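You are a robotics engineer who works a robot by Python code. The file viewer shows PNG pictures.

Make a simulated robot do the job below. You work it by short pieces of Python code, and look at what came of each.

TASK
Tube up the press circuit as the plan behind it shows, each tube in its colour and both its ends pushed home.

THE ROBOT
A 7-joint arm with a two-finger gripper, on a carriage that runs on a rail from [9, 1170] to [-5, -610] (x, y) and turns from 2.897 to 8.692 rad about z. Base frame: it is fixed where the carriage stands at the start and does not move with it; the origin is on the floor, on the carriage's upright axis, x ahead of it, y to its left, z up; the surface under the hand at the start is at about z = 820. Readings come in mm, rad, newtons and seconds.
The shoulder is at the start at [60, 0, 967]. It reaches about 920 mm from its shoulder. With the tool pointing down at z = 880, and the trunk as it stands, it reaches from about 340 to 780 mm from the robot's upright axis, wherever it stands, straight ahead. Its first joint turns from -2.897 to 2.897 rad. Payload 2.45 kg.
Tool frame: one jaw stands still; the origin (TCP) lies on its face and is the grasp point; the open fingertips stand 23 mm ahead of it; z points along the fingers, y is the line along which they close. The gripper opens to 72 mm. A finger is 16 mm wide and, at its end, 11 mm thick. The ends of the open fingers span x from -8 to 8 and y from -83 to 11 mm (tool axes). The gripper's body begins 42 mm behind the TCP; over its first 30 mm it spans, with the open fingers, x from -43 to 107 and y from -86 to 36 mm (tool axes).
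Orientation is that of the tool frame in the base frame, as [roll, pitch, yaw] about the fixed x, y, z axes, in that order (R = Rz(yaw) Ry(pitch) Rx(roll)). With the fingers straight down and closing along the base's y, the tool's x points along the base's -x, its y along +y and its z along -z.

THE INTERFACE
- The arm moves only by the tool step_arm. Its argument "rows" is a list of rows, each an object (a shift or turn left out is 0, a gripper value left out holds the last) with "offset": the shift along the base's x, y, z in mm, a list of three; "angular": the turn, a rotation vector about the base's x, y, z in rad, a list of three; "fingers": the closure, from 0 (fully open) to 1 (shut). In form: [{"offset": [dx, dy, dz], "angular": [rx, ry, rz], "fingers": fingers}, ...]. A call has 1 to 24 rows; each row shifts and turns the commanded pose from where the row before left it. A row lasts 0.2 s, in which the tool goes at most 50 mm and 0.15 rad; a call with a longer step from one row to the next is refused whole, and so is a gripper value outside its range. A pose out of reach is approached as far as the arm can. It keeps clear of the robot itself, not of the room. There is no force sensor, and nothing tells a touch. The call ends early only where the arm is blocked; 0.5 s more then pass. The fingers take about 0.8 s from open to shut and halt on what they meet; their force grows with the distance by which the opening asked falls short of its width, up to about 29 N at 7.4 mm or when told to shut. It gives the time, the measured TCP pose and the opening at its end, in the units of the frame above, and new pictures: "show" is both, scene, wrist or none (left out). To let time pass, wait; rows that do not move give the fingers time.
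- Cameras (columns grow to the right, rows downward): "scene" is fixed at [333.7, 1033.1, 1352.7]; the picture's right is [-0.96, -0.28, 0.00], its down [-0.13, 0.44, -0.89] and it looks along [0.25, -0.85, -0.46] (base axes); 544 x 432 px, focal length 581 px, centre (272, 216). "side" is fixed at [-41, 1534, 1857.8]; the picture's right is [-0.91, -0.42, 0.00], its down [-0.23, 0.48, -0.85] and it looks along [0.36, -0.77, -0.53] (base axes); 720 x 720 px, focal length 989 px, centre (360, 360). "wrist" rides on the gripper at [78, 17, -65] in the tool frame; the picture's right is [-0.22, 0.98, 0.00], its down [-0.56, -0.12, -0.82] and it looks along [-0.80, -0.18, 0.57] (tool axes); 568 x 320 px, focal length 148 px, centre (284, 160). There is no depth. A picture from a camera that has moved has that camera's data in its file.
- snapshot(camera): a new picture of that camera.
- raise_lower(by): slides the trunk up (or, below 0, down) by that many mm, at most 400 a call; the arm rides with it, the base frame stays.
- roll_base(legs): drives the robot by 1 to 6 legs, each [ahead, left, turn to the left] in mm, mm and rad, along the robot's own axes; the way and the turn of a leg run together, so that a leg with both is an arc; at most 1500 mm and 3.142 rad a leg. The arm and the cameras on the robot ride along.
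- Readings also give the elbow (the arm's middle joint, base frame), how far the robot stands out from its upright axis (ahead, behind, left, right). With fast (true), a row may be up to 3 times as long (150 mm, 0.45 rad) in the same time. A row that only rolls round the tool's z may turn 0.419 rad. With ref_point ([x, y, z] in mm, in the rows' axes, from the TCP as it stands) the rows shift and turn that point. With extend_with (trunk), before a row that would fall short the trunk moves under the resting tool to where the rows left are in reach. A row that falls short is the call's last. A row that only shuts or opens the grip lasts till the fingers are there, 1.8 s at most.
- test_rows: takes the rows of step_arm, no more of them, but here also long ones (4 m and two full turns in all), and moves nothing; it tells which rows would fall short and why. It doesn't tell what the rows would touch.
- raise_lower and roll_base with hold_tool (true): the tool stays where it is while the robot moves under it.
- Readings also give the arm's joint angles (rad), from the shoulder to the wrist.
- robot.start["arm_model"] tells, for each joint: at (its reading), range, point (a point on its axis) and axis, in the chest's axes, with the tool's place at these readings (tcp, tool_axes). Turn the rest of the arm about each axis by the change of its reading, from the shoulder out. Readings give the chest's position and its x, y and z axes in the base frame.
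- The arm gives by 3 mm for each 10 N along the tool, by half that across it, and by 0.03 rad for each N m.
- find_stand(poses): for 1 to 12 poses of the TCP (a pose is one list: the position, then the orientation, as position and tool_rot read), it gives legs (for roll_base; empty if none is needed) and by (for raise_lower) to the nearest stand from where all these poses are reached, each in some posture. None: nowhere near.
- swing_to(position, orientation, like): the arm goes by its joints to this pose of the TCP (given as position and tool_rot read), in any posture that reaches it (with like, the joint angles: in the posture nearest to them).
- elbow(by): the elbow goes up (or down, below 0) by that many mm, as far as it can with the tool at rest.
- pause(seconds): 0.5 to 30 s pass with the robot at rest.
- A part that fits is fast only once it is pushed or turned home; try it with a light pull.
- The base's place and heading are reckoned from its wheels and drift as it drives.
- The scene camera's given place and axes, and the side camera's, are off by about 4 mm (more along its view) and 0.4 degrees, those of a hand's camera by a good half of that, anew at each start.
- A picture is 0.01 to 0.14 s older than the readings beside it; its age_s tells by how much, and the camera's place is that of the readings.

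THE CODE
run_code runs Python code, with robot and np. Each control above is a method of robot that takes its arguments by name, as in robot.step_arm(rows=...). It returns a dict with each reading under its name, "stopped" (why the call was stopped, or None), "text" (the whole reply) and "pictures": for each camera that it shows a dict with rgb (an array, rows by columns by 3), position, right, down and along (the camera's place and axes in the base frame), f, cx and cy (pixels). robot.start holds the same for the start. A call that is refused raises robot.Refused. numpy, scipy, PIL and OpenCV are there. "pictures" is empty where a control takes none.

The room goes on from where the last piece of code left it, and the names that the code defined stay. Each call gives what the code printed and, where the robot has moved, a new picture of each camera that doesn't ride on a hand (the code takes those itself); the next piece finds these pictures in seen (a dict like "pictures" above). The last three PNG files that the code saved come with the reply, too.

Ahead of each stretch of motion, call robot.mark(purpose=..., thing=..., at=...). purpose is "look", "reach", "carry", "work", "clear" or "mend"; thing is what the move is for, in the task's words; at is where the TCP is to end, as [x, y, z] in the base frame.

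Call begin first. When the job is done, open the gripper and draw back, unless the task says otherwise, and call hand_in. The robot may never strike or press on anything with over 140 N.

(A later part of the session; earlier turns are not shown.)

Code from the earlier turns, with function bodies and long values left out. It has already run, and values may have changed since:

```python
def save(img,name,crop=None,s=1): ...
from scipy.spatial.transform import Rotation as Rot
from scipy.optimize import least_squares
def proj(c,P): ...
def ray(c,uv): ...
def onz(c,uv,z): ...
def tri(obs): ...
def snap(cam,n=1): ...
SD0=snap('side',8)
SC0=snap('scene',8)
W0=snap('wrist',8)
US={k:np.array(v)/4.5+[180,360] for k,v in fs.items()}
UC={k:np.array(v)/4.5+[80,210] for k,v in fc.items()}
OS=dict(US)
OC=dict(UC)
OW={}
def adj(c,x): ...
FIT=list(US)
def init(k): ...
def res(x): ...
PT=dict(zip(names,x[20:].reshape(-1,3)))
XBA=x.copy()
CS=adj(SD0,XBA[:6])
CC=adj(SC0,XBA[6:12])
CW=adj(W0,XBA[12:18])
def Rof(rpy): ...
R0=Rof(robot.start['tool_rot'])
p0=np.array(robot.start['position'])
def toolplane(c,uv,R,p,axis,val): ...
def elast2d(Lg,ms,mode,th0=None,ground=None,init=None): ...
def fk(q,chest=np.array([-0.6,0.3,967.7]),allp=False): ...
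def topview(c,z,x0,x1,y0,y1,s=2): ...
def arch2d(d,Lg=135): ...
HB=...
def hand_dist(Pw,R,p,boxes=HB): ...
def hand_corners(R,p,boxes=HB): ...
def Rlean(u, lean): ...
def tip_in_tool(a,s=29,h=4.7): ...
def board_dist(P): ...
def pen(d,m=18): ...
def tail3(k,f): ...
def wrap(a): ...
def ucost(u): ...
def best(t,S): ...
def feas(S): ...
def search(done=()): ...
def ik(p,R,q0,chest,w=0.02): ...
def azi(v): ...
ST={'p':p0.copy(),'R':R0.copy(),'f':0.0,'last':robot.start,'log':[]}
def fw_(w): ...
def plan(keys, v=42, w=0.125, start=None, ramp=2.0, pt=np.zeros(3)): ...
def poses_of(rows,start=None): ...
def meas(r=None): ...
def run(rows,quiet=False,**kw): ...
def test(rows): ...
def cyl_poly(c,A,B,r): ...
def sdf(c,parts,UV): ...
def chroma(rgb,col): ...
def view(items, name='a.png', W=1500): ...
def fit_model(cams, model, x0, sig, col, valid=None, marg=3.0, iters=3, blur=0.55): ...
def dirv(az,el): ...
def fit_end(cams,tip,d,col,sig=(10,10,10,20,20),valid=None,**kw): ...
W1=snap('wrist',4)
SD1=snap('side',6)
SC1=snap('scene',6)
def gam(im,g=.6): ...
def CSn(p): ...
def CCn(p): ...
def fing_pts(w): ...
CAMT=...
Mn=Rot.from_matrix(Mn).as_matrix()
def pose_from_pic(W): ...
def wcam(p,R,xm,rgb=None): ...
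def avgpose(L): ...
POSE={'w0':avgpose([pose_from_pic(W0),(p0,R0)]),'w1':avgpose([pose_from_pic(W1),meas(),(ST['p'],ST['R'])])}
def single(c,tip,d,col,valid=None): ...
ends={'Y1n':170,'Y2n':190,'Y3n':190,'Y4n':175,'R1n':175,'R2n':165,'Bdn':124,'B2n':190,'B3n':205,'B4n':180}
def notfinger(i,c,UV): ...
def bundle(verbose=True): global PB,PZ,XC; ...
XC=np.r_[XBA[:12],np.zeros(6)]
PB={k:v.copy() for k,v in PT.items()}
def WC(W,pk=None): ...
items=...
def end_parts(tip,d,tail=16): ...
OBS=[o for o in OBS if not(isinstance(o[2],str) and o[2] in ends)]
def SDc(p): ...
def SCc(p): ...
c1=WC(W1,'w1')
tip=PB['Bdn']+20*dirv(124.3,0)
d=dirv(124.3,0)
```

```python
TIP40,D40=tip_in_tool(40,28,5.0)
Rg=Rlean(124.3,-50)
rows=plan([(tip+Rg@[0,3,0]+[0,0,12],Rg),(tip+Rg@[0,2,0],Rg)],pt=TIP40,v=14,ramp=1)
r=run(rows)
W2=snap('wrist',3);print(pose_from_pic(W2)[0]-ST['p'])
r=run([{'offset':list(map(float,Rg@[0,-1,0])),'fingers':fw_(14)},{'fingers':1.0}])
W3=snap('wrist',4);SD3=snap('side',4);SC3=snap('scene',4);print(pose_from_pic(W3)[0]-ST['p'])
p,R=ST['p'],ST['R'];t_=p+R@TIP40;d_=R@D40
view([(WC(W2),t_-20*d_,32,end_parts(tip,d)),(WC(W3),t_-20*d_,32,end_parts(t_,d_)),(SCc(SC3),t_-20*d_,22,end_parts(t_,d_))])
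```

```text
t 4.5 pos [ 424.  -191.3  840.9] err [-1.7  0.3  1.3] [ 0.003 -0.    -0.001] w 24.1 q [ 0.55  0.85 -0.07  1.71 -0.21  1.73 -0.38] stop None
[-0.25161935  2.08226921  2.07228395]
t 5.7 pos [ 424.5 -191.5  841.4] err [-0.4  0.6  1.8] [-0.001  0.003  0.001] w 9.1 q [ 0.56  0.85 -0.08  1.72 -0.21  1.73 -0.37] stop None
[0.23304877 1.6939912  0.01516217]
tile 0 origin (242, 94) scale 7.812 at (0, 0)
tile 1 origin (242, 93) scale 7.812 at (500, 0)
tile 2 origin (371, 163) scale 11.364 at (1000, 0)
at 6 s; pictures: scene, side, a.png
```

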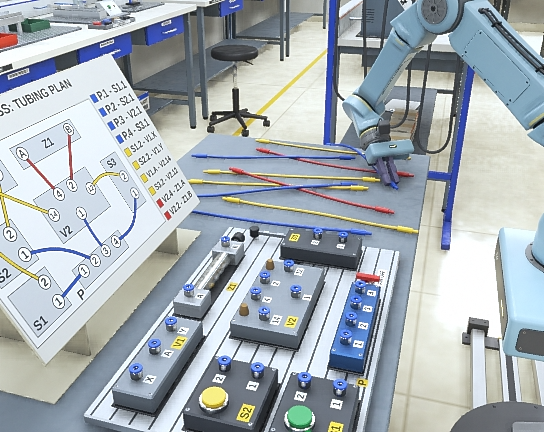

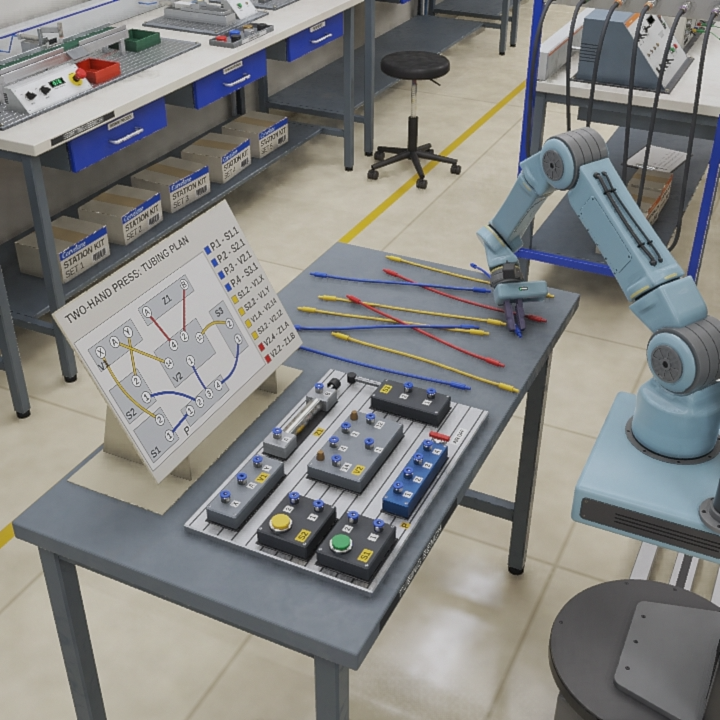

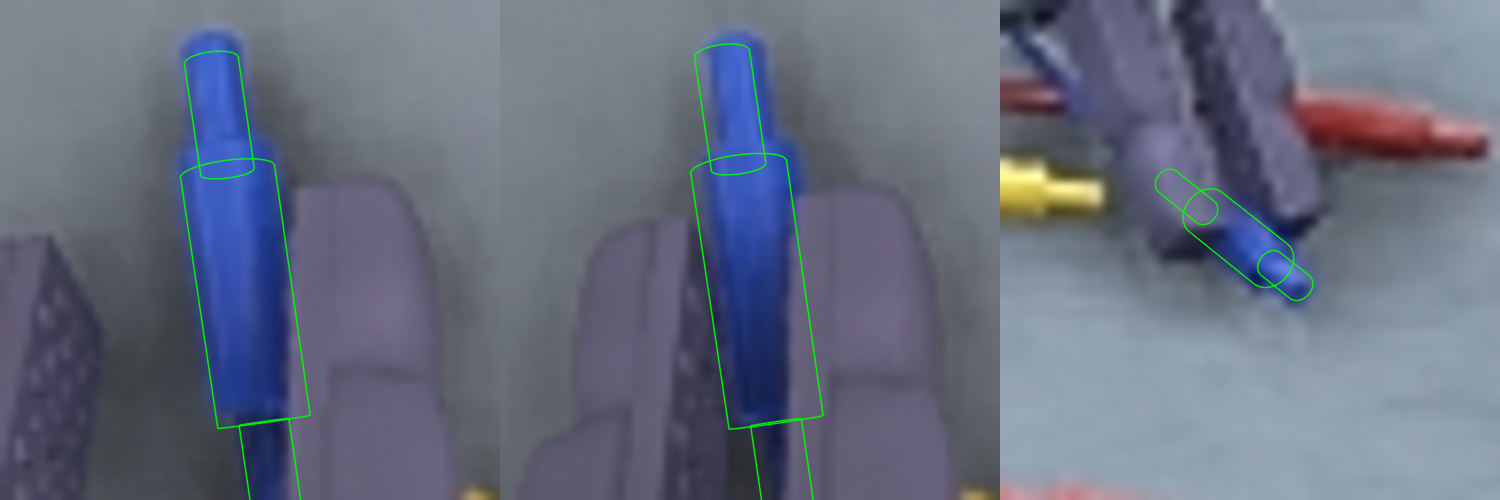

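```python
def Rh(f,tau,rho,a=40):
    return (Rot.from_euler('z',f,degrees=True)*Rot.from_euler('y',tau,degrees=True)*Rot.from_euler('z',rho,degrees=True)).as_matrix()@Rlean(180,a)
print(np.abs(Rh(304.3,90,0)-Rg).max(),np.abs(Rh(270,0,90)-Rlean(180,40)).max())
F={k:PB[k].copy() for k in FIT}
keys=[(tip+[2,-3,35],Rh(304.3,86,0)),((420,-185,990),Rh(300,42,10)),((412,60,1060),Rh(278,25,60)),((403,470,1010),Rh(268,6,92))]
rows=plan(keys,pt=TIP40);print(len(rows))
if 'every' in test(rows):
    robot.mark(purpose='carry',thing='blue tube, first end to S1.1',at=list(map(float,F['S11']-[0,0,11.5]-Rlean(180,40)@TIP40)))
    r=run(rows)
    W4=snap('wrist',4);SD4=snap('side',4);SC4=snap('scene',4);print(pose_from_pic(W4)[0]-ST['p'])
    save(W4['rgb'],'w.png',s=2.5)
    p,R=ST['p'],ST['R'];t_=p+R@TIP40;d_=R@D40
    view([(c,t_-20*d_,h,end_parts(t_,d_)) for c,h in((wcam(p,R,XC[12:18],W4['rgb']),32),(SDc(SD4),25),(SCc(SC4),32))])
```

```text
4.440892098500626e-16 4.440892098500626e-16
27
test: every row is in reach
t 9.0 pos [ 407.1   -6.  1098.7] err [1.5 1.4 1.1] [-0.005 -0.002 -0.002] w 9.1 q [ 0.18 -0.21  0.08  2.26  0.09  0.68  0.15] stop None
t 12.8 pos [ 387.   472.4 1050.5] err [ 0.1  1.7 -0.2] [-0.002 -0.003 -0.   ] w 9.1 q [-0.5   0.61  0.98  1.67 -1.72  1.44  1.54] stop None
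[0.01006554 0.62596828 0.62508829]
tile 0 origin (243, 91) scale 7.812 at (0, 0)
tile 1 origin (371, 392) scale 10.0 at (500, 0)
tile 2 origin (324, 210) scale 7.812 at (1000, 0)
at 13 s; pictures: scene, side, w.png, a.png
```

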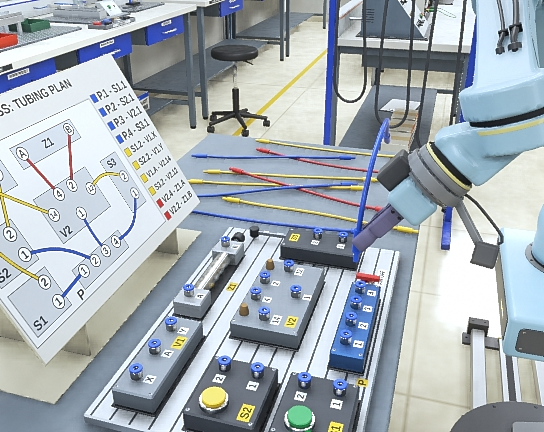

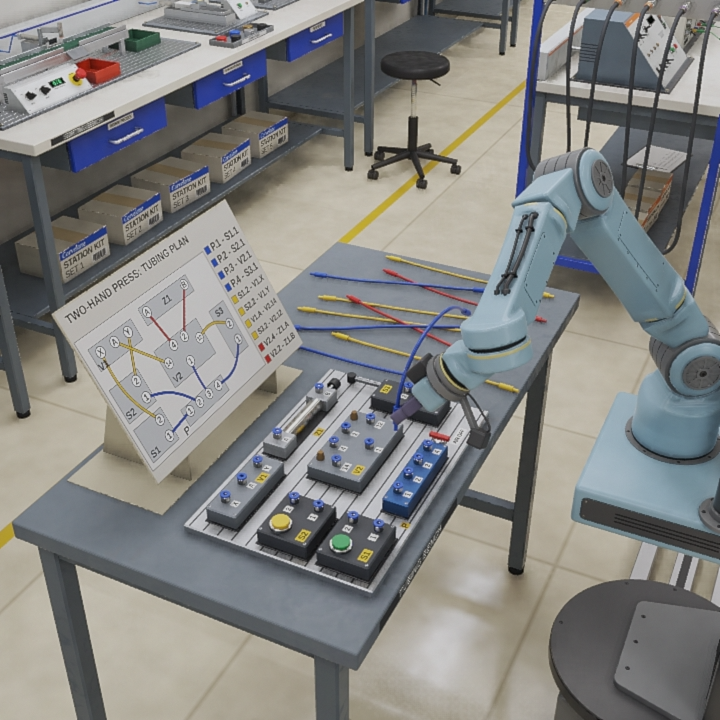

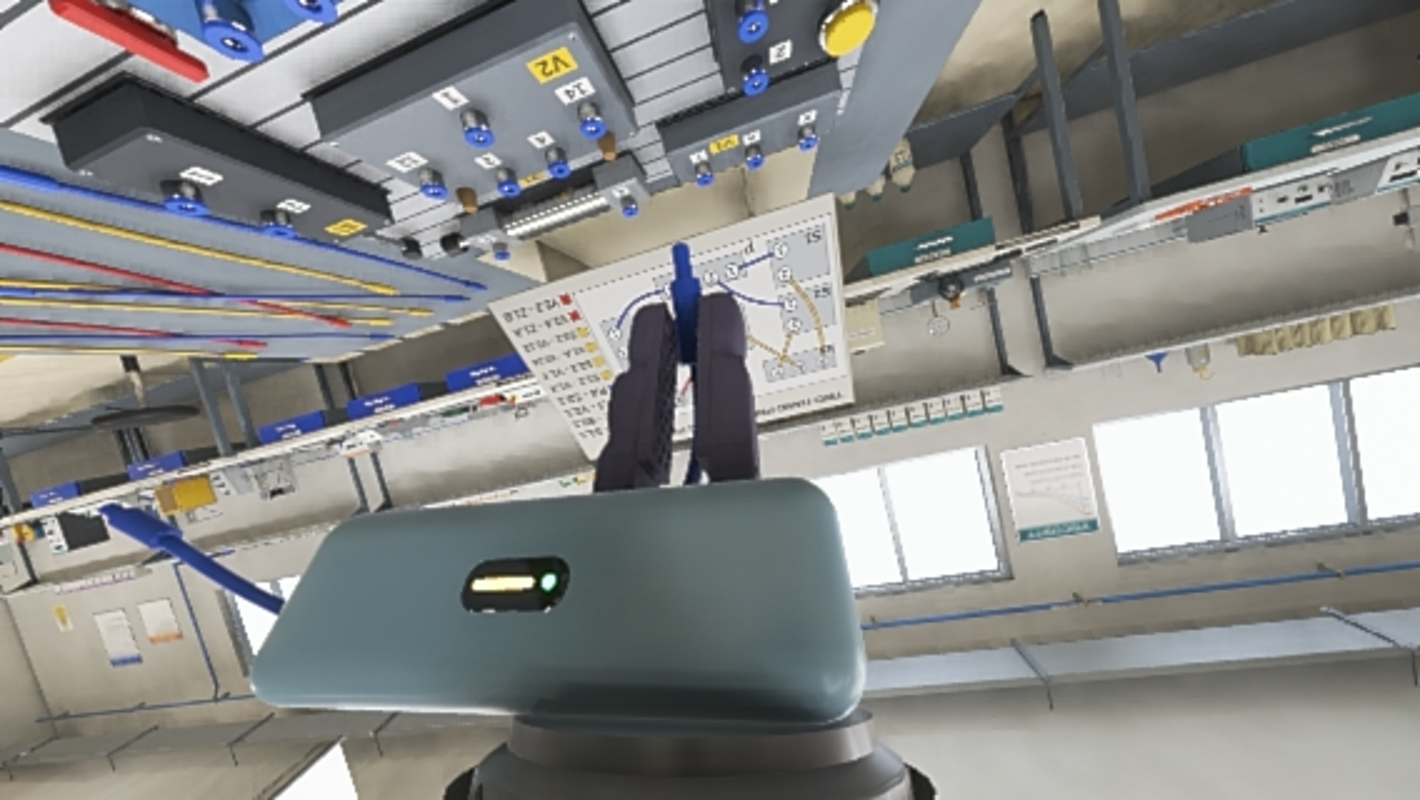

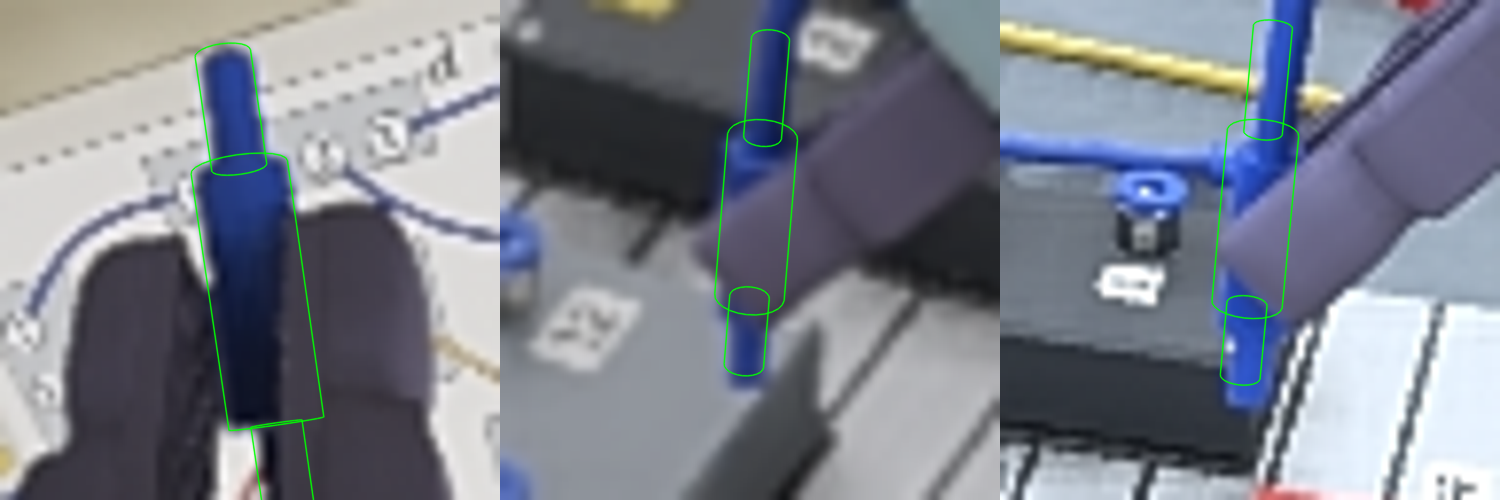

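```python
POSE['w4']=avgpose([pose_from_pic(W4),meas(),(ST['p'],ST['R'])])
c4=WC(W4,'w4')
def fit_parts(P,R=8,h=3.5): return [(P,P-[0,0,h],R)]
view([(c4,F[k],14,fit_parts(F[k]),[F[k]]) for k in('P4','V21','V214','S21','S31','V1A')],'a.png')
view([(c4,(55,210),30),(SDc(SD4),(460,320),30),(SCc(SC4),(385,135),30)],'b.png')
```

```text
tile 0 origin (75, -2) scale 17.857 at (0, 0)
tile 1 origin (177, 39) scale 17.857 at (500, 0)
tile 2 origin (223, 35) scale 17.857 at (1000, 0)
tile 3 origin (287, -7) scale 17.857 at (0, 500)
tile 4 origin (57, 67) scale 17.857 at (500, 500)
tile 5 origin (288, 50) scale 17.857 at (1000, 500)
tile 0 origin (25, 180) scale 8.333 at (0, 0)
tile 1 origin (430, 290) scale 8.333 at (500, 0)
tile 2 origin (355, 105) scale 8.333 at (1000, 0)
at 13 s; pictures: a.png, b.png
```

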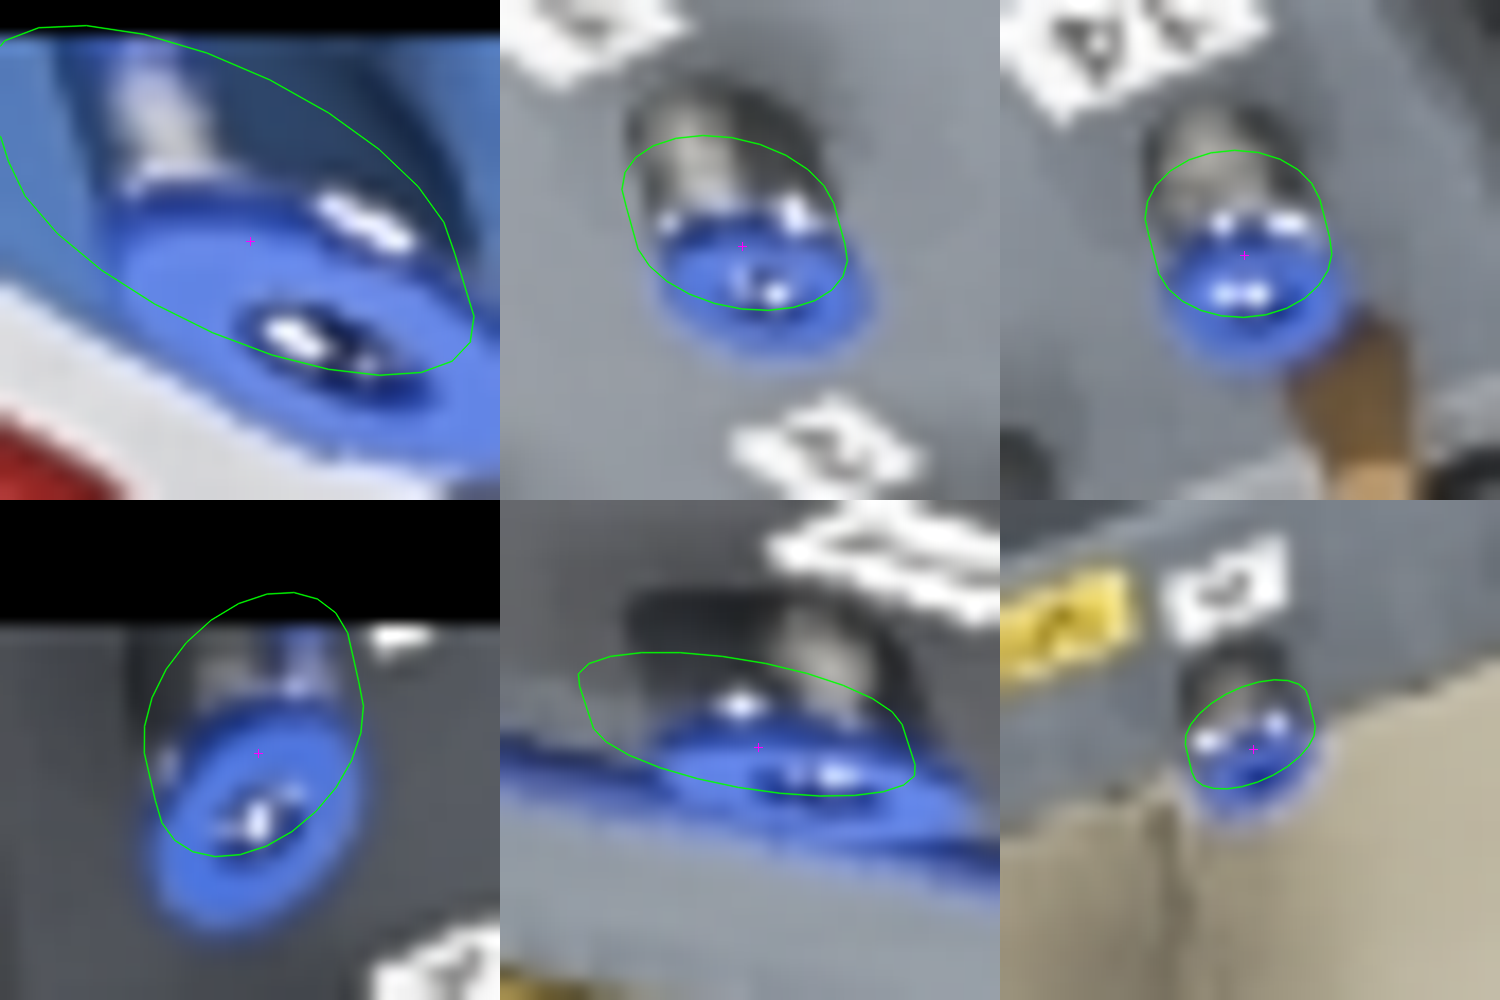

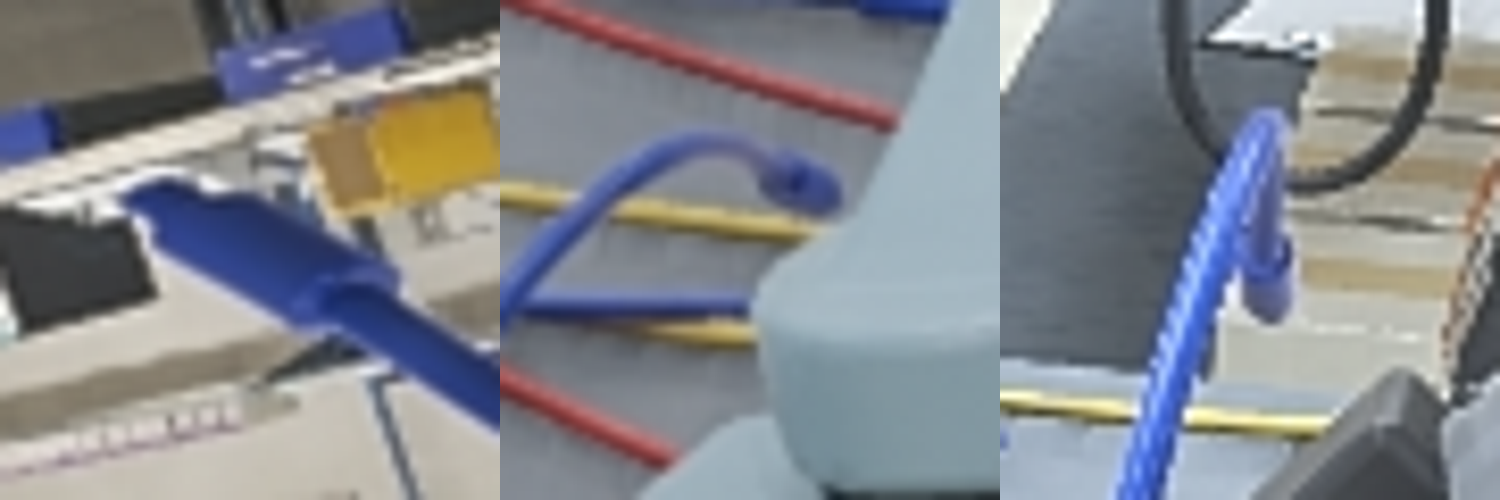

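```python
s_=17.857
for k,o,q in[('P4',(75,-2),(335,357)),('V21',(177,39),(266,295)),('V214',(223,35),(255,305)),('S21',(287,-7),(255,325)),('S31',(57,67),(320,290)),('V1A',(288,50),(260,275))]:
    OBS.append(('wrist','w4',k,np.array(o)+np.array(q)/s_,.3))
bundle();F={k:PB[k].copy() for k in FIT}
def capmask(rgb):
    a=rgb.astype(float);return (a[...,2]-a[...,1]*.75-a[...,0]*.25)/(a.max(-1)*.6+70)
_chroma=chroma
def chroma(rgb,col): return capmask(rgb) if col=='F' else _chroma(rgb,col)
def fit_cap(c,P,Rr=8,h=3.,extra=None,free=False):
    def valid(i,c,UV):
        ok=sdf(c,[(P+[0,0,.2],P,4.8)],UV)>0
        a=c['rgb'][UV[:,1].astype(int),UV[:,0].astype(int)]
        ok&=~((a.min(1)>200))
        return ok&extra(i,c,UV) if extra else ok
    x,s_,rms=fit_model([c],lambda x,i:fit_parts(P+x[0]*c['right']+x[1]*c['down'],x[2],x[3]),[0,0,Rr,h],(4,4,1 if free else .02,1.5 if free else .02),'F',valid,iters=2)
    return P+x[0]*c['right']+x[1]*c['down'],x,rms
c4=WC(W4,'w4');its=[]
for k in('V21','V214','S21','S22','V212','V24'):
    Q,x,rms=fit_cap(c4,F[k],free=True);print(k,x.round(2),round(rms,2));its.append((c4,Q,12,fit_parts(Q,x[2],x[3]),[Q]))
view(its,'a.png')
print(tri([(c4,np.array([25,180])+np.array([150,190])/8.333),(SDc(SD4),np.array([430,290])+np.array([325,197])/8.333),(SCc(SC4),np.array([355,105])+np.array([268,312])/8.333)]))
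print(tri([(c4,np.array([25,180])+np.array([345,297])/8.333),(SDc(SD4),np.array([430,290])+np.array([285,175])/8.333),(SCc(SC4),np.array([355,105])+np.array([268,258])/8.333)]))
print({k:v.round(1) for k,v in F.items()})
```

```text
cams [ 4.7751 -2.3883  4.9951  0.0027  0.0066  0.0067  4.6636  0.4919 -1.1461 -0.0051 -0.0013 -0.0055  0.7363  3.7435 -2.1018 -0.0008  0.0008  0.0048] z [874.4 820.3] sd [0.5143 0.4083 0.4228 0.0016 0.0024 0.0017 0.7084 0.8316] rms 0.65
   ('side', None, 'P1') [ 0.04 -0.83]
   ('wrist', 'w0', array([ 7.2,  0. , 22.6])) [-1.47  0.56]
V21 [0.93 1.19 8.48 1.69] 0.22
V214 [0.86 1.41 9.01 1.69] 0.22
S21 [0.72 1.82 8.68 2.36] 0.36
S22 [0.85 2.11 9.21 2.48] 0.32
V212 [1.52 0.63 8.26 2.75] 0.22
V24 [1.88 3.08 8.21 5.26] 0.28
tile 0 origin (180, 44) scale 20.833 at (0, 0)
tile 1 origin (226, 40) scale 20.833 at (500, 0)
tile 2 origin (290, 0) scale 20.833 at (1000, 0)
tile 3 origin (291, 23) scale 20.833 at (0, 500)
tile 4 origin (162, 65) scale 20.833 at (500, 500)
tile 5 origin (212, 58) scale 20.833 at (1000, 500)
(array([ 405.80037076,  162.6904966 , 1043.33758684]), [array([-0.27,  0.27]), array([0.27, 0.34]), array([-0.45, -0.15])])
(array([ 404.34735308,  195.60497474, 1065.3250322 ]), [array([-1.49,  0.69]), array([-0.17,  0.53]), array([-0.57, -0.33])])
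{'P1': array([413.6, 431.2, 874.4]), 'P2': array([413.7, 390.8, 874.4]), 'P3': array([413. , 351.3, 874.4]), 'P4': array([412.6, 311.3, 874.4]), 'S11': array([405. , 523.4, 874.4]), 'S12': array([447. , 522.9, 874.4]), 'S21': array([505.1, 522.5, 874.5]), 'S22': array([547.2, 522. , 874.4]), 'V1X': array([644.2, 564.3, 874.4]), 'V1A': array([643.1, 517. , 874.5]), 'V1Y': array([643.3, 468. , 874.4]), 'ZA': array([652. , 389. , 874.3]), 'ZB': array([650.4, 239.1, 874.3]), 'V214': array([530. , 412. , 874.4]), 'V24': array([555.5, 369.6, 874.5]), 'V22': array([555. , 325.9, 874.4]), 'V212': array([528.7, 283.9, 874.6]), 'V21': array([501.3, 348.4, 874.3]), 'S32': array([507.8, 168.3, 874.1]), 'S31': array([463.5, 168.5, 874.1])}
at 13 s; pictures: a.png
```

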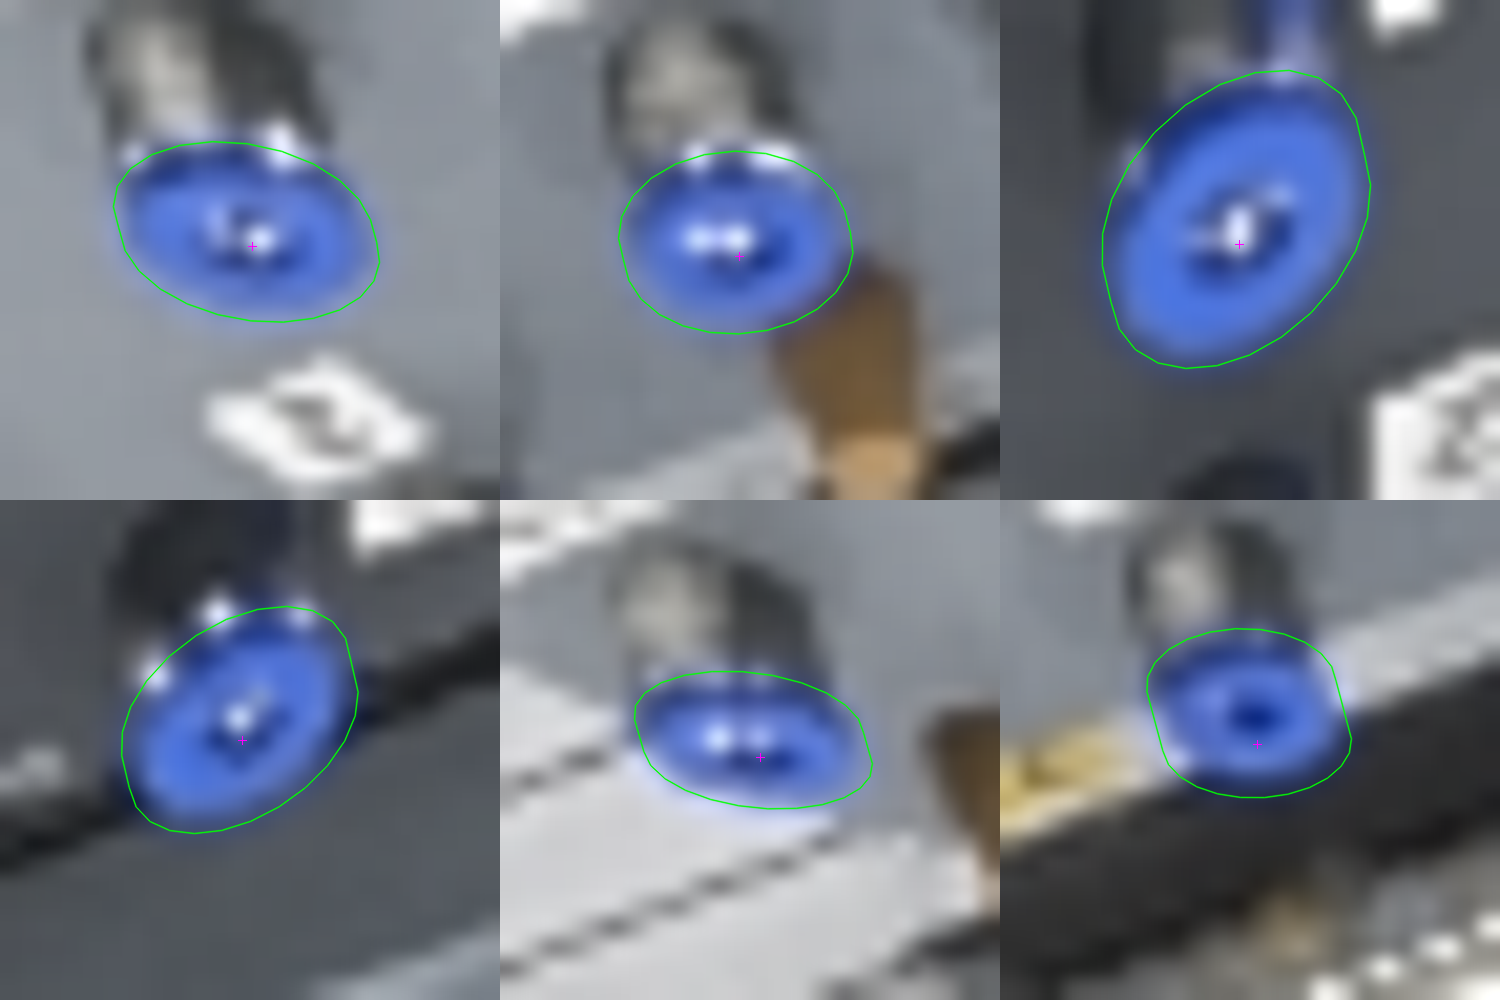

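```python
def capmask(rgb):
    a=rgb.astype(float);return (a[...,2]-a[...,1]*.75-a[...,0]*.25)/120
def cap_obs(c,P,extra=None):
    # linear colour fit: disc + rim over a flat background
    Q=P.copy()
    for it in range(2):
        uv=cyl_poly(c,Q,Q-[0,0,2.5],8.3)[0];H,Wd=c['rgb'].shape[:2]
        lo=np.floor(uv.min(0)-3).astype(int);hi=np.ceil(uv.max(0)+3).astype(int)
        if (lo<-1).any() or hi[0]>Wd+1 or hi[1]>H+1:return None
        U,V=np.meshgrid(np.arange(max(lo[0],0),min(hi[0],Wd)),np.arange(max(lo[1],0),min(hi[1],H)));UV=np.c_[U.ravel(),V.ravel()]+.5
        a=c['rgb'][V.ravel(),U.ravel()];ok=(sdf(c,[(Q,Q-[0,0,2.5],8.3)],UV)<2.5)
        if extra:ok&=extra(0,c,UV)
        if ok.sum()<25:return None
        UV=UV[ok];m=capmask(a[ok])
        def r(x):
            P_=Q+x[0]*c['right']+x[1]*c['down'];sg=lambda D:1/(1+np.exp(np.clip(D/x[2]*1.7,-30,30)))
            top=sg(sdf(c,[(P_,P_-[0,0,.05],8.3)],UV));al=sg(sdf(c,[(P_,P_-[0,0,2.5],8.3)],UV));hole=sg(sdf(c,[(P_,P_-[0,0,.05],3.6)],UV))
            A=np.c_[top+.6*(al-top),hole,np.ones(len(m))];co=np.linalg.lstsq(A,m,rcond=None)[0]
            return np.r_[(A@co-m)/.08,(x[2]-.8)/.2,x[:2]/3]
        s=least_squares(r,[0,0,.8],loss='soft_l1',max_nfev=20);Q=Q+s.x[0]*c['right']+s.x[1]*c['down']
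    return proj(c,Q)[0],np.sqrt(np.mean(s.fun**2)),Q
OBS=[o for o in OBS if not(isinstance(o[2],str) and o[2] in FIT)]
for cam,pk,c in(('side',None,SDc(SD0)),('scene',None,SCc(SC0)),('wrist','w0',WC(W0,'w0')),('wrist','w4',WC(W4,'w4'))):
    for k in FIT:
        if (F[k]-c['position'])@c['along']<30 or (pk=='w4' and k=='S31'):continue
        o=cap_obs(c,F[k])
        if o is not None and o[1]<2.2:OBS.append((cam,pk,k,o[0],.2 if cam!='wrist' else .25));print(k,(o[0]-proj(c,F[k])[0]).round(1),round(o[1],1),end='; ')
    print()
bundle();F={k:PB[k].copy() for k in FIT}
def hitbox(c,UV,p,R,box,mg=1.):
    D=(c['along']+np.outer((UV[:,0]-c['cx'])/c['f'],c['right'])+np.outer((UV[:,1]-c['cy'])/c['f'],c['down']));D/=np.linalg.norm(D,axis=1)[:,None]
    o=R.T@(c['position']-p);D=D@R;b=np.array(box,float)
    t1=(b[:,0]-mg-o)/D;t2=(b[:,1]+mg-o)/D;tn=np.minimum(t1,t2).max(1);tf=np.maximum(t1,t2).min(1)
    return np.where((tn<tf)&(tf>0),tn,np.inf)
def hand_boxes(w): return [((-8,8),(0,12),(-42,23)),((-8,8),(-w-12,-w),(-42,23))]+HB[2:]
def unocc(p,R,w,P,mg=.8):
    def f(i,c,UV):
        dist=np.linalg.norm(P-c['position']);ok=np.ones(len(UV),bool)
        for j,b in enumerate(hand_boxes(w)):
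            if c['f']<200 and j>=4:continue
            ok&=~(hitbox(c,UV,p,R,b,mg)<dist+(8 if j<2 else 0))
        return ok
    return f
def inhand(cams,p,R,T0,a0,col,w=9.1,sig=(3,.4,3,4),show='b.png'):
    def tw(x):a=np.radians(x[3]);return p+R@x[:3],R@np.array([np.sin(a),0,np.cos(a)])
    t_,d_=tw(np.r_[T0,a0]);oc=unocc(p,R,w,t_-20*d_)
    def valid(i,c,UV):
        ok=oc(i,c,UV)
        if c['f']<200:
            e=proj(c,t_-21*d_)[0];dd=e-proj(c,t_)[0];ok&=(UV-e)@dd<0
        return ok
    x,sd_,rms=fit_model(cams,lambda x,i:end_parts(*tw(x)),np.r_[T0,a0],sig,col,valid)
    print('in hand',x.round(2),'sd',sd_.round(2),'rms',round(rms,2));t_,d_=tw(x)
    if show:view([(c,t_-18*d_,28 if c['f']<700 else 22,end_parts(t_,d_)) for c in cams],show)
    return x
p,R=POSE['w4'];print(TIP40)
for cs in([WC(W4,'w4')],[SDc(SD4)],[SCc(SC4)],[WC(W4,'w4'),SDc(SD4),SCc(SC4)]):IH=inhand(cs,p,R,TIP40+[0,.4,0],40,'B')
print({k:v.round(1) for k,v in F.items()})
```

```text
P1 [ 1.9 -1.7] 1.4; P2 [ 2.1 -1.4] 1.3; P3 [ 2.  -1.6] 1.3; P4 [ 0.5 -0.1] 1.3; S11 [ 0.1 -0.6] 0.4; S12 [ 0.1 -0.3] 0.5; S21 [ 0.1 -0.3] 0.4; S22 [-0.1 -0.2] 0.4; V1X [-0.1 -0.1] 0.4; V1A [-0.1 -0.4] 0.4; V1Y [-0.   0.1] 0.3; ZA [-0.1 -0.5] 0.4; ZB [-0.  -0.5] 0.4; V214 [ 0.1 -0.6] 0.3; V24 [ 0.1 -0.4] 0.4; V22 [ 0.1 -0.6] 0.4; V212 [ 0.1 -0.3] 0.3; V21 [ 0.  -0.5] 0.4; S32 [ 0.4 -0.7] 0.4; S31 [ 0.2 -0.7] 0.3; 
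P1 [-0.2 -0.9] 1.8; P2 [ 0.2 -0.7] 1.5; P3 [-0.1 -1.1] 1.7; P4 [0.2 0. ] 2.1; S11 [ 0.4 -0.1] 1.0; S12 [0.2 0.4] 1.2; S21 [0.2 0.3] 1.1; S22 [0.1 0.3] 1.1; V1X [-0.   0.3] 0.9; V1A [-0.2 -0.1] 0.9; V1Y [-0.1  0.3] 1.1; ZA [-0.2 -0.2] 1.2; ZB [-0.3 -0.3] 1.6; V214 [ 0.2 -0.3] 1.0; V24 [ 0.1 -0.2] 1.0; V22 [ 0.1 -0.5] 1.1; V212 [ 0.1 -0.3] 0.9; V21 [ 0.2 -0.4] 1.1; S32 [ 0.3 -2. ] 1.7; S31 [ 0.5 -2.5] 2.0; 
ZA [0.7 0.5] 0.8; ZB [0.2 0.4] 0.4; V22 [0.8 0.3] 0.7; V212 [0.6 0.5] 0.7; S32 [0.3 0.4] 0.8; S31 [0.3 0.5] 0.7; 
P4 [0.2 0.6] 1.6; S21 [0.5 1. ] 0.7; S22 [0.5 0.9] 0.6; V1X [ 1.  -0.2] 0.8; V1A [0.4 0.2] 0.9; V1Y [ 0.6 -0.1] 0.8; ZA [0.1 0.1] 0.8; ZB [ 0.1 -0.4] 0.9; V214 [0.4 0.8] 1.0; V24 [0.7 0.5] 0.7; V22 [0.4 0.6] 1.4; V212 [0.8 0.2] 0.6; V21 [0.6 0.8] 0.6; S32 [0.1 0.6] 1.4; 
cams [ 6.4318 -2.7893  4.4267  0.0028  0.0064  0.0058  6.4613 -0.7581  1.9235 -0.0025  0.0016 -0.0056  0.9314  3.7698 -1.9536 -0.0001 -0.0009  0.0038] z [875.6 819.9] sd [0.4836 0.4043 0.4288 0.0016 0.0021 0.0017 0.6554 0.7638] rms 1.08
   ('wrist', 'w1', array([ 7.2,  0. , 22.6])) [-0.83  0.25]
   ('wrist', 'w0', array([ 7.2,  0. , 22.6])) [-1.51  0.59]
   ('side', None, 'P1') [-1.17  0.14]
   ('side', None, 'P2') [-1.1   0.08]
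   ('side', None, 'P3') [-1.08  0.05]
   ('scene', None, 'P2') [ 0.4 -0.2]
   ('scene', None, 'P3') [ 0.44 -0.18]
   ('scene', None, 'S32') [-0.03  1.15]
   ('scene', None, 'S31') [-0.2   1.63]
[13.82827529 -5.         41.23530636]
in hand [11.34 -4.94 43.95 38.92] sd [0.96 0.37 1.47 1.67] rms 0.29
tile 0 origin (247, 93) scale 12.5 at (0, 0)
in hand [11.62 -4.59 41.03 40.68] sd [0.23 0.4  0.38 0.38] rms 0.47
tile 0 origin (374, 397) scale 15.909 at (0, 0)
in hand [12.13 -4.58 41.41 40.23] sd [0.16 0.4  0.22 0.24] rms 0.83
tile 0 origin (329, 218) scale 12.5 at (0, 0)
in hand [12.38 -4.54 41.7  40.49] sd [0.09 0.06 0.11 0.19] rms 0.63
tile 0 origin (247, 94) scale 8.929 at (0, 0)
tile 1 origin (374, 397) scale 11.364 at (500, 0)
tile 2 origin (329, 219) scale 8.929 at (1000, 0)
{'P1': array([414.2, 428.5, 875.4]), 'P2': array([413.6, 388.3, 875.4]), 'P3': array([413.3, 348.2, 875.4]), 'P4': array([412.3, 311.5, 875.4]), 'S11': array([405.1, 523.2, 875.7]), 'S12': array([447. , 523.3, 875.6]), 'S21': array([505.3, 522.7, 875.6]), 'S22': array([547.4, 522.4, 875.5]), 'V1X': array([643.9, 565.3, 875.7]), 'V1A': array([643.5, 517.1, 875.6]), 'V1Y': array([643. , 469.2, 875.5]), 'ZA': array([652.3, 389.4, 875.5]), 'ZB': array([650.8, 239.2, 875.3]), 'V214': array([530.2, 412. , 875.7]), 'V24': array([555.6, 370. , 875.8]), 'V22': array([555.1, 325.9, 875.7]), 'V212': array([529. , 284.1, 875.6]), 'V21': array([501.5, 348.4, 875.7]), 'S32': array([507.7, 167.5, 875.7]), 'S31': array([463.6, 167.6, 875.7])}
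at 13 s; pictures: b.png
```

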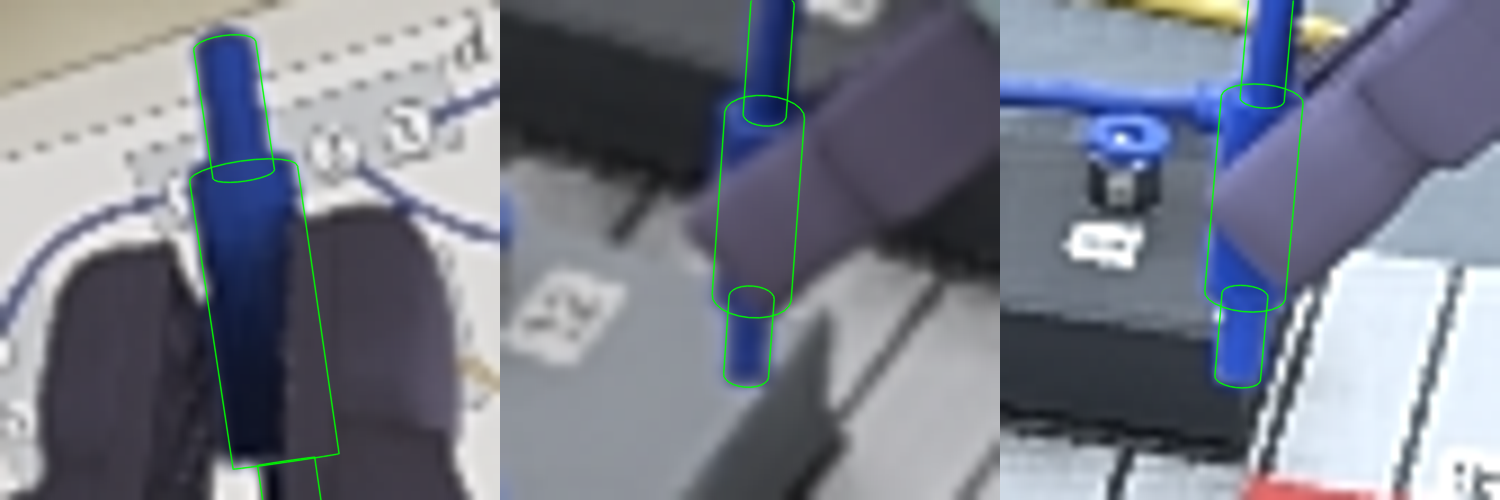

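```python
OBS=[o for o in OBS if not(isinstance(o[2],str) and ((o[2] in('P1','P2','P3','P4') and o[0]!='wrist') or (o[2] in('S31','S32') and o[0]=='scene')))]
for k in('P1','P2','P3','P4'):OBS+=[('side',None,k,US[k]+[.05,-.35],.4),('scene',None,k,UC[k]+[.1,-.1],.4)]
bundle();F={k:PB[k].copy() for k in FIT}
IH=inhand([WC(W4,'w4'),SDc(SD4),SCc(SC4)],*POSE['w4'],TIP40+[0,.4,0],40,'B',show=None)
T=np.array([13.0,-4.55,41.4]);A_=40.3
Ri=Rlean(180,A_)
rows=plan([(F['S11']+[0,-3,60],Ri),(F['S11']+[0,0,12],Ri)],pt=T,v=32)
r=run(rows)
def look(key=None,n=4):
    W=snap('wrist',n);S=snap('side',n);C=snap('scene',n)
    po=avgpose([pose_from_pic(W),meas(),(ST['p'],ST['R'])]);print('pic pose err',(pose_from_pic(W)[0]-ST['p']).round(1))
    L={'W':W,'S':S,'C':C,'pose':po,'w':ST['last']['width']}
    if key:POSE[key]=po;LK[key]=L
    return L
LK={}
def cams(L): return [wcam(*L['pose'],XC[12:18],L['W']['rgb']),SDc(L['S']),SCc(L['C'])]
L=look('w5');p,R=L['pose'];t_=p+R@T;d_=R@dirv(0,90-A_)
view([(c,F['S11']+[0,0,8],h,end_parts(t_,d_)+fit_parts(F['S11'],8.3,2.5)) for c,h in zip(cams(L),(32,22,28))])
save(L['W']['rgb'],'w.png',s=2)
```

```text
cams [ 5.8308 -2.2209  6.0855  0.0032  0.0069  0.0063  6.5874 -0.5928 -0.1723 -0.0041 -0.     -0.0064  0.9511  3.8047 -1.962   0.     -0.001   0.004 ] z [875.5 820.1] sd [0.491  0.4086 0.429  0.0016 0.0022 0.0017 0.659  0.7815] rms 0.61
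   ('wrist', 'w1', array([ 7.2,  0. , 22.6])) [-0.84  0.25]
   ('wrist', 'w0', array([ 7.2,  0. , 22.6])) [-1.52  0.59]
   ('wrist', 'w4', 'ZB') [0.21 0.53]
   ('side', None, 'P1') [-0.04 -0.89]
in hand [12.48 -4.56 42.07 40.32] sd [0.09 0.05 0.1  0.19] rms 0.63
t 14.9 pos [387.2 527.7 928.6] err [-1.3 -0.2  1.1] [-0.    -0.004  0.   ] w 9.1 q [-0.72  0.87  0.8   1.56 -1.87  1.49  1.61] stop None
pic pose err [0.2 0.6 0.1]
tile 0 origin (239, 61) scale 7.812 at (0, 0)
tile 1 origin (357, 497) scale 11.364 at (500, 0)
tile 2 origin (313, 351) scale 8.929 at (1000, 0)
at 16 s; pictures: scene, side, a.png, w.png
```

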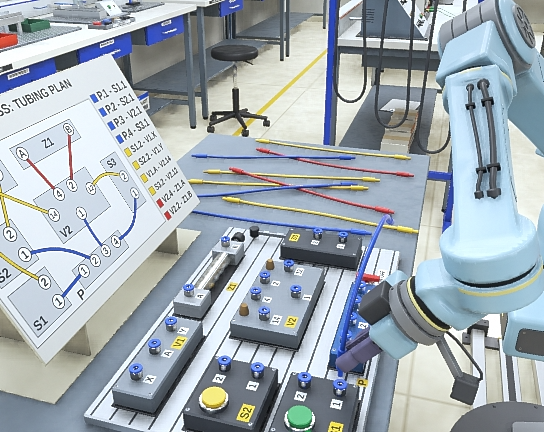

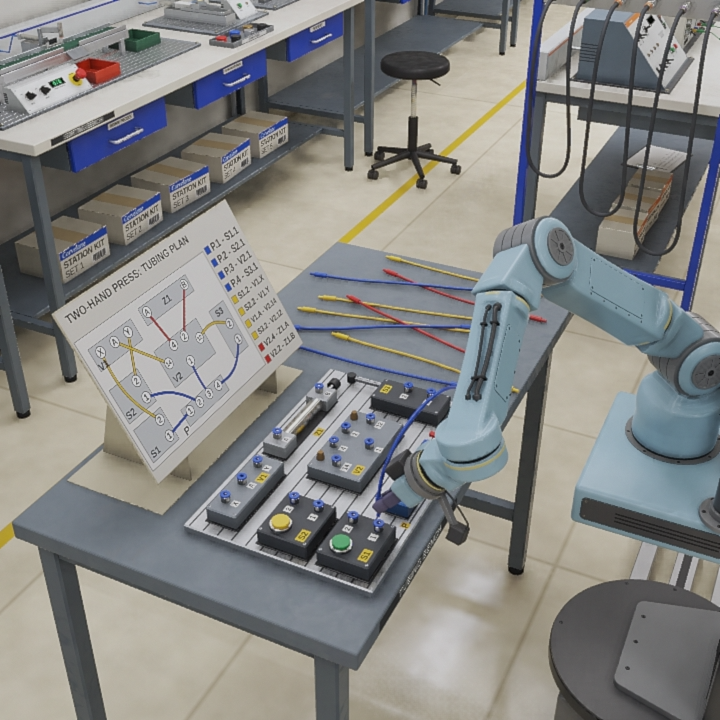

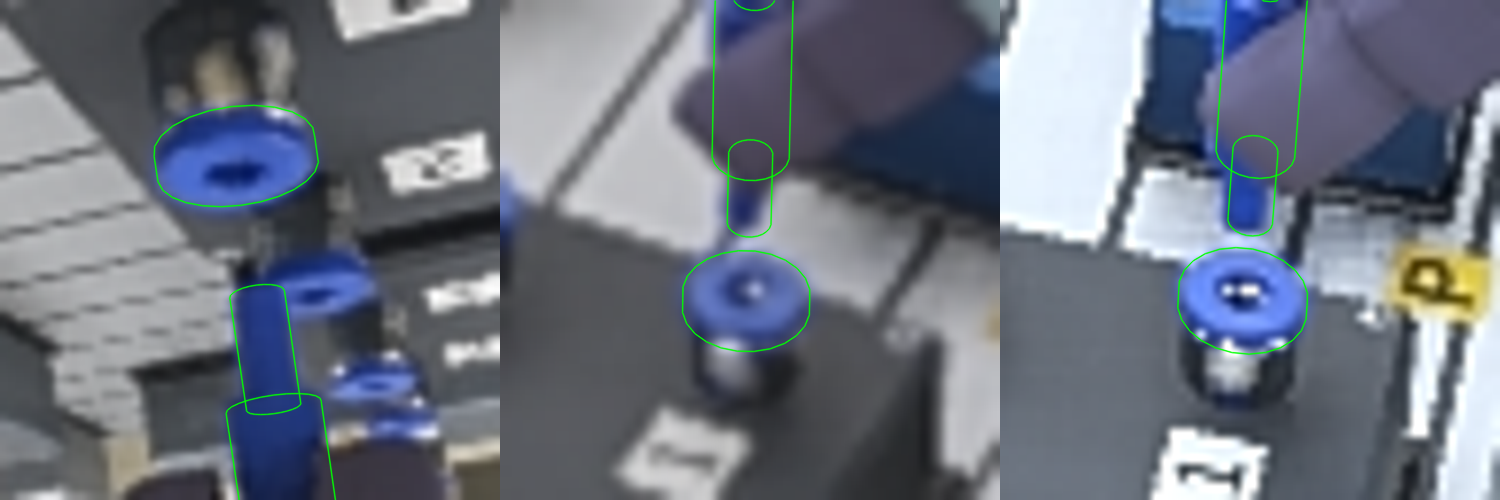

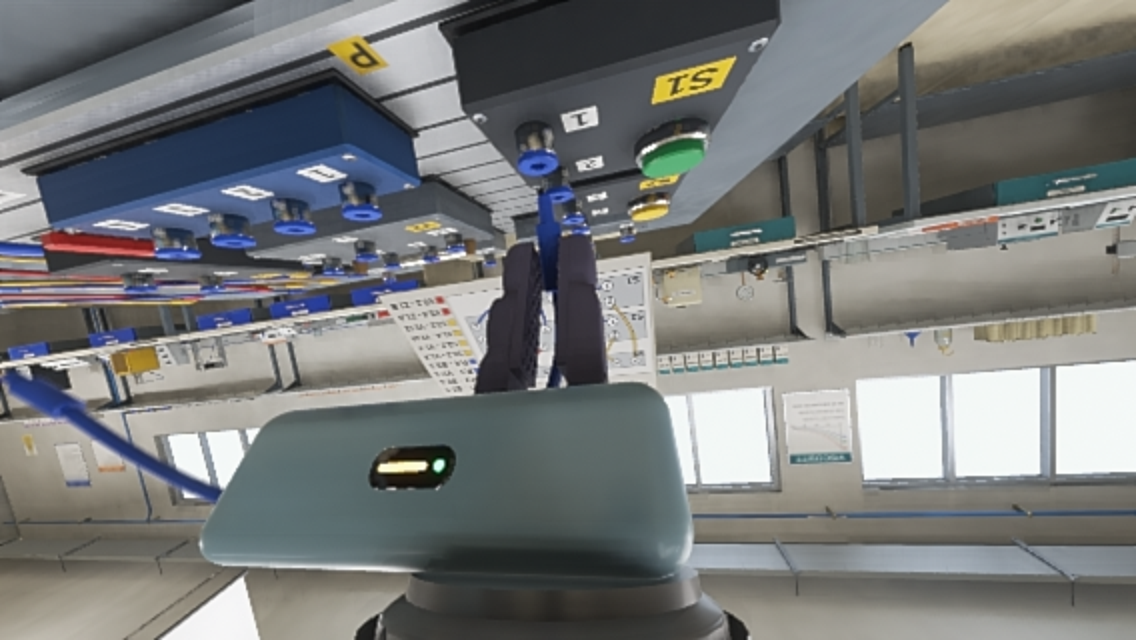

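```python
def dtool(a): a=np.radians(a);return np.array([np.sin(a),0,np.cos(a)])
def not_near(parts,mg=1.2): return lambda i,c,UV: sdf(c,parts,UV)>mg
def tip_obs(c,p,R,T,a,col,w,others=()):
    t_=p+R@T;d_=R@dtool(a);oc=unocc(p,R,w,t_-20*d_)
    def valid(i,c,UV):
        ok=oc(i,c,UV);e=proj(c,t_-(21 if c['f']<200 else 14)*d_)[0];dd=e-proj(c,t_)[0];ok&=(UV-e)@dd<0
        if len(others) and col=='B':ok&=(sdf(c,others,UV)>1.0)|(sdf(c,end_parts(t_,d_),UV)<-1)
        return ok
    x,sd_,rms=fit_model([c],lambda x,i:end_parts(t_+x[0]*c['right']+x[1]*c['down'],d_),[0,0],(2,2),col,valid,iters=2)
    return proj(c,t_+x[0]*c['right']+x[1]*c['down'])[0],x,sd_,rms
def align(L,k,T,a,col,use=(0,1,2),show='a.png',wtip=True):
    p,R=L['pose'];cs=cams(L);t_=p+R@T;d_=R@dtool(a);oc=unocc(p,R,L['w'],F[k]);rows=[];rhs=[];its=[];out={}
    caps=[q for j in F for q in fit_parts(F[j],8.3,2.5)]
    for i in use:
        c=cs[i];o=cap_obs(c,F[k],lambda i_,c_,UV:oc(i_,c_,UV)&(sdf(c_,end_parts(t_,d_)+[q for j in F if j!=k for q in fit_parts(F[j],8.3,2.5)],UV)>1.0))
        if o is None:print('cam',i,'cap hidden');continue
        uv,x,sd_,rms=tip_obs(c,p,R,T,a,col,L['w'],caps) if (i or wtip) else (proj(c,t_)[0],np.zeros(2),np.full(2,.15),0)
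        e=o[2]-F[k];ec=np.array([e@c['right'],e@c['down']]);out[i]=(o[0],uv)
        print('cam',i,'cap shift',ec.round(2),round(o[1],1),'tip shift',x.round(2),sd_.round(2),round(rms,2))
        dr=ray(c,o[0]);B=np.linalg.svd(dr[None])[2][1:];sh=e-x[0]*c['right']-x[1]*c['down']
        hz=np.cross(dr,[0,0,1]);hz/=np.linalg.norm(hz);vt=np.cross(dr,hz)
        for b,sg in((hz,np.hypot(.2 if i==0 else .3,sd_[0])),(vt,np.hypot(.3 if i==0 else .6,sd_[1]))):rows.append(b/sg);rhs.append(b@sh/sg)
        its.append((c,F[k]+[0,0,8],(30,20,26)[i],end_parts(t_+x[0]*c['right']+x[1]*c['down'],d_)[:2]+fit_parts(o[2],8.3,2.5)))
    A=np.r_[rows,np.diag([1/1.2,1/1.2,1/.6])];b=np.r_[rhs,0,0,0];e=np.linalg.lstsq(A,b,rcond=None)[0]
    D=F[k]-t_+e;print('correction',e.round(2),'sd',np.sqrt(np.diag(np.linalg.inv(A.T@A))).round(2),'tip->hole',D.round(2))
    if show:view(its,show)
    return D,out
T=np.array([12.5,-4.55,42.0])
D,out=align(L,'S11',T,A_,'B')
```

```text
cam 0 cap shift [-0.22  0.28] 0.7 tip shift [-0.03 -0.46] [0.06 0.15] 0.63
cam 1 cap shift [-0.12 -0.01] 0.4 tip shift [-0.54  0.88] [0.26 0.84] 0.59
cam 2 cap shift [-0.01 -0.11] 1.1 tip shift [-0.19 -0.28] [0.15 0.26] 0.48
correction [-0.17 -0.24  0.46] sd [0.27 0.22 0.3 ] tip->hole [ -0.68  -0.37 -11.86]
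tile 0 origin (241, 63) scale 8.333 at (0, 0)
tile 1 origin (359, 499) scale 12.5 at (500, 0)
tile 2 origin (315, 353) scale 9.615 at (1000, 0)
at 16 s; pictures: a.png
```

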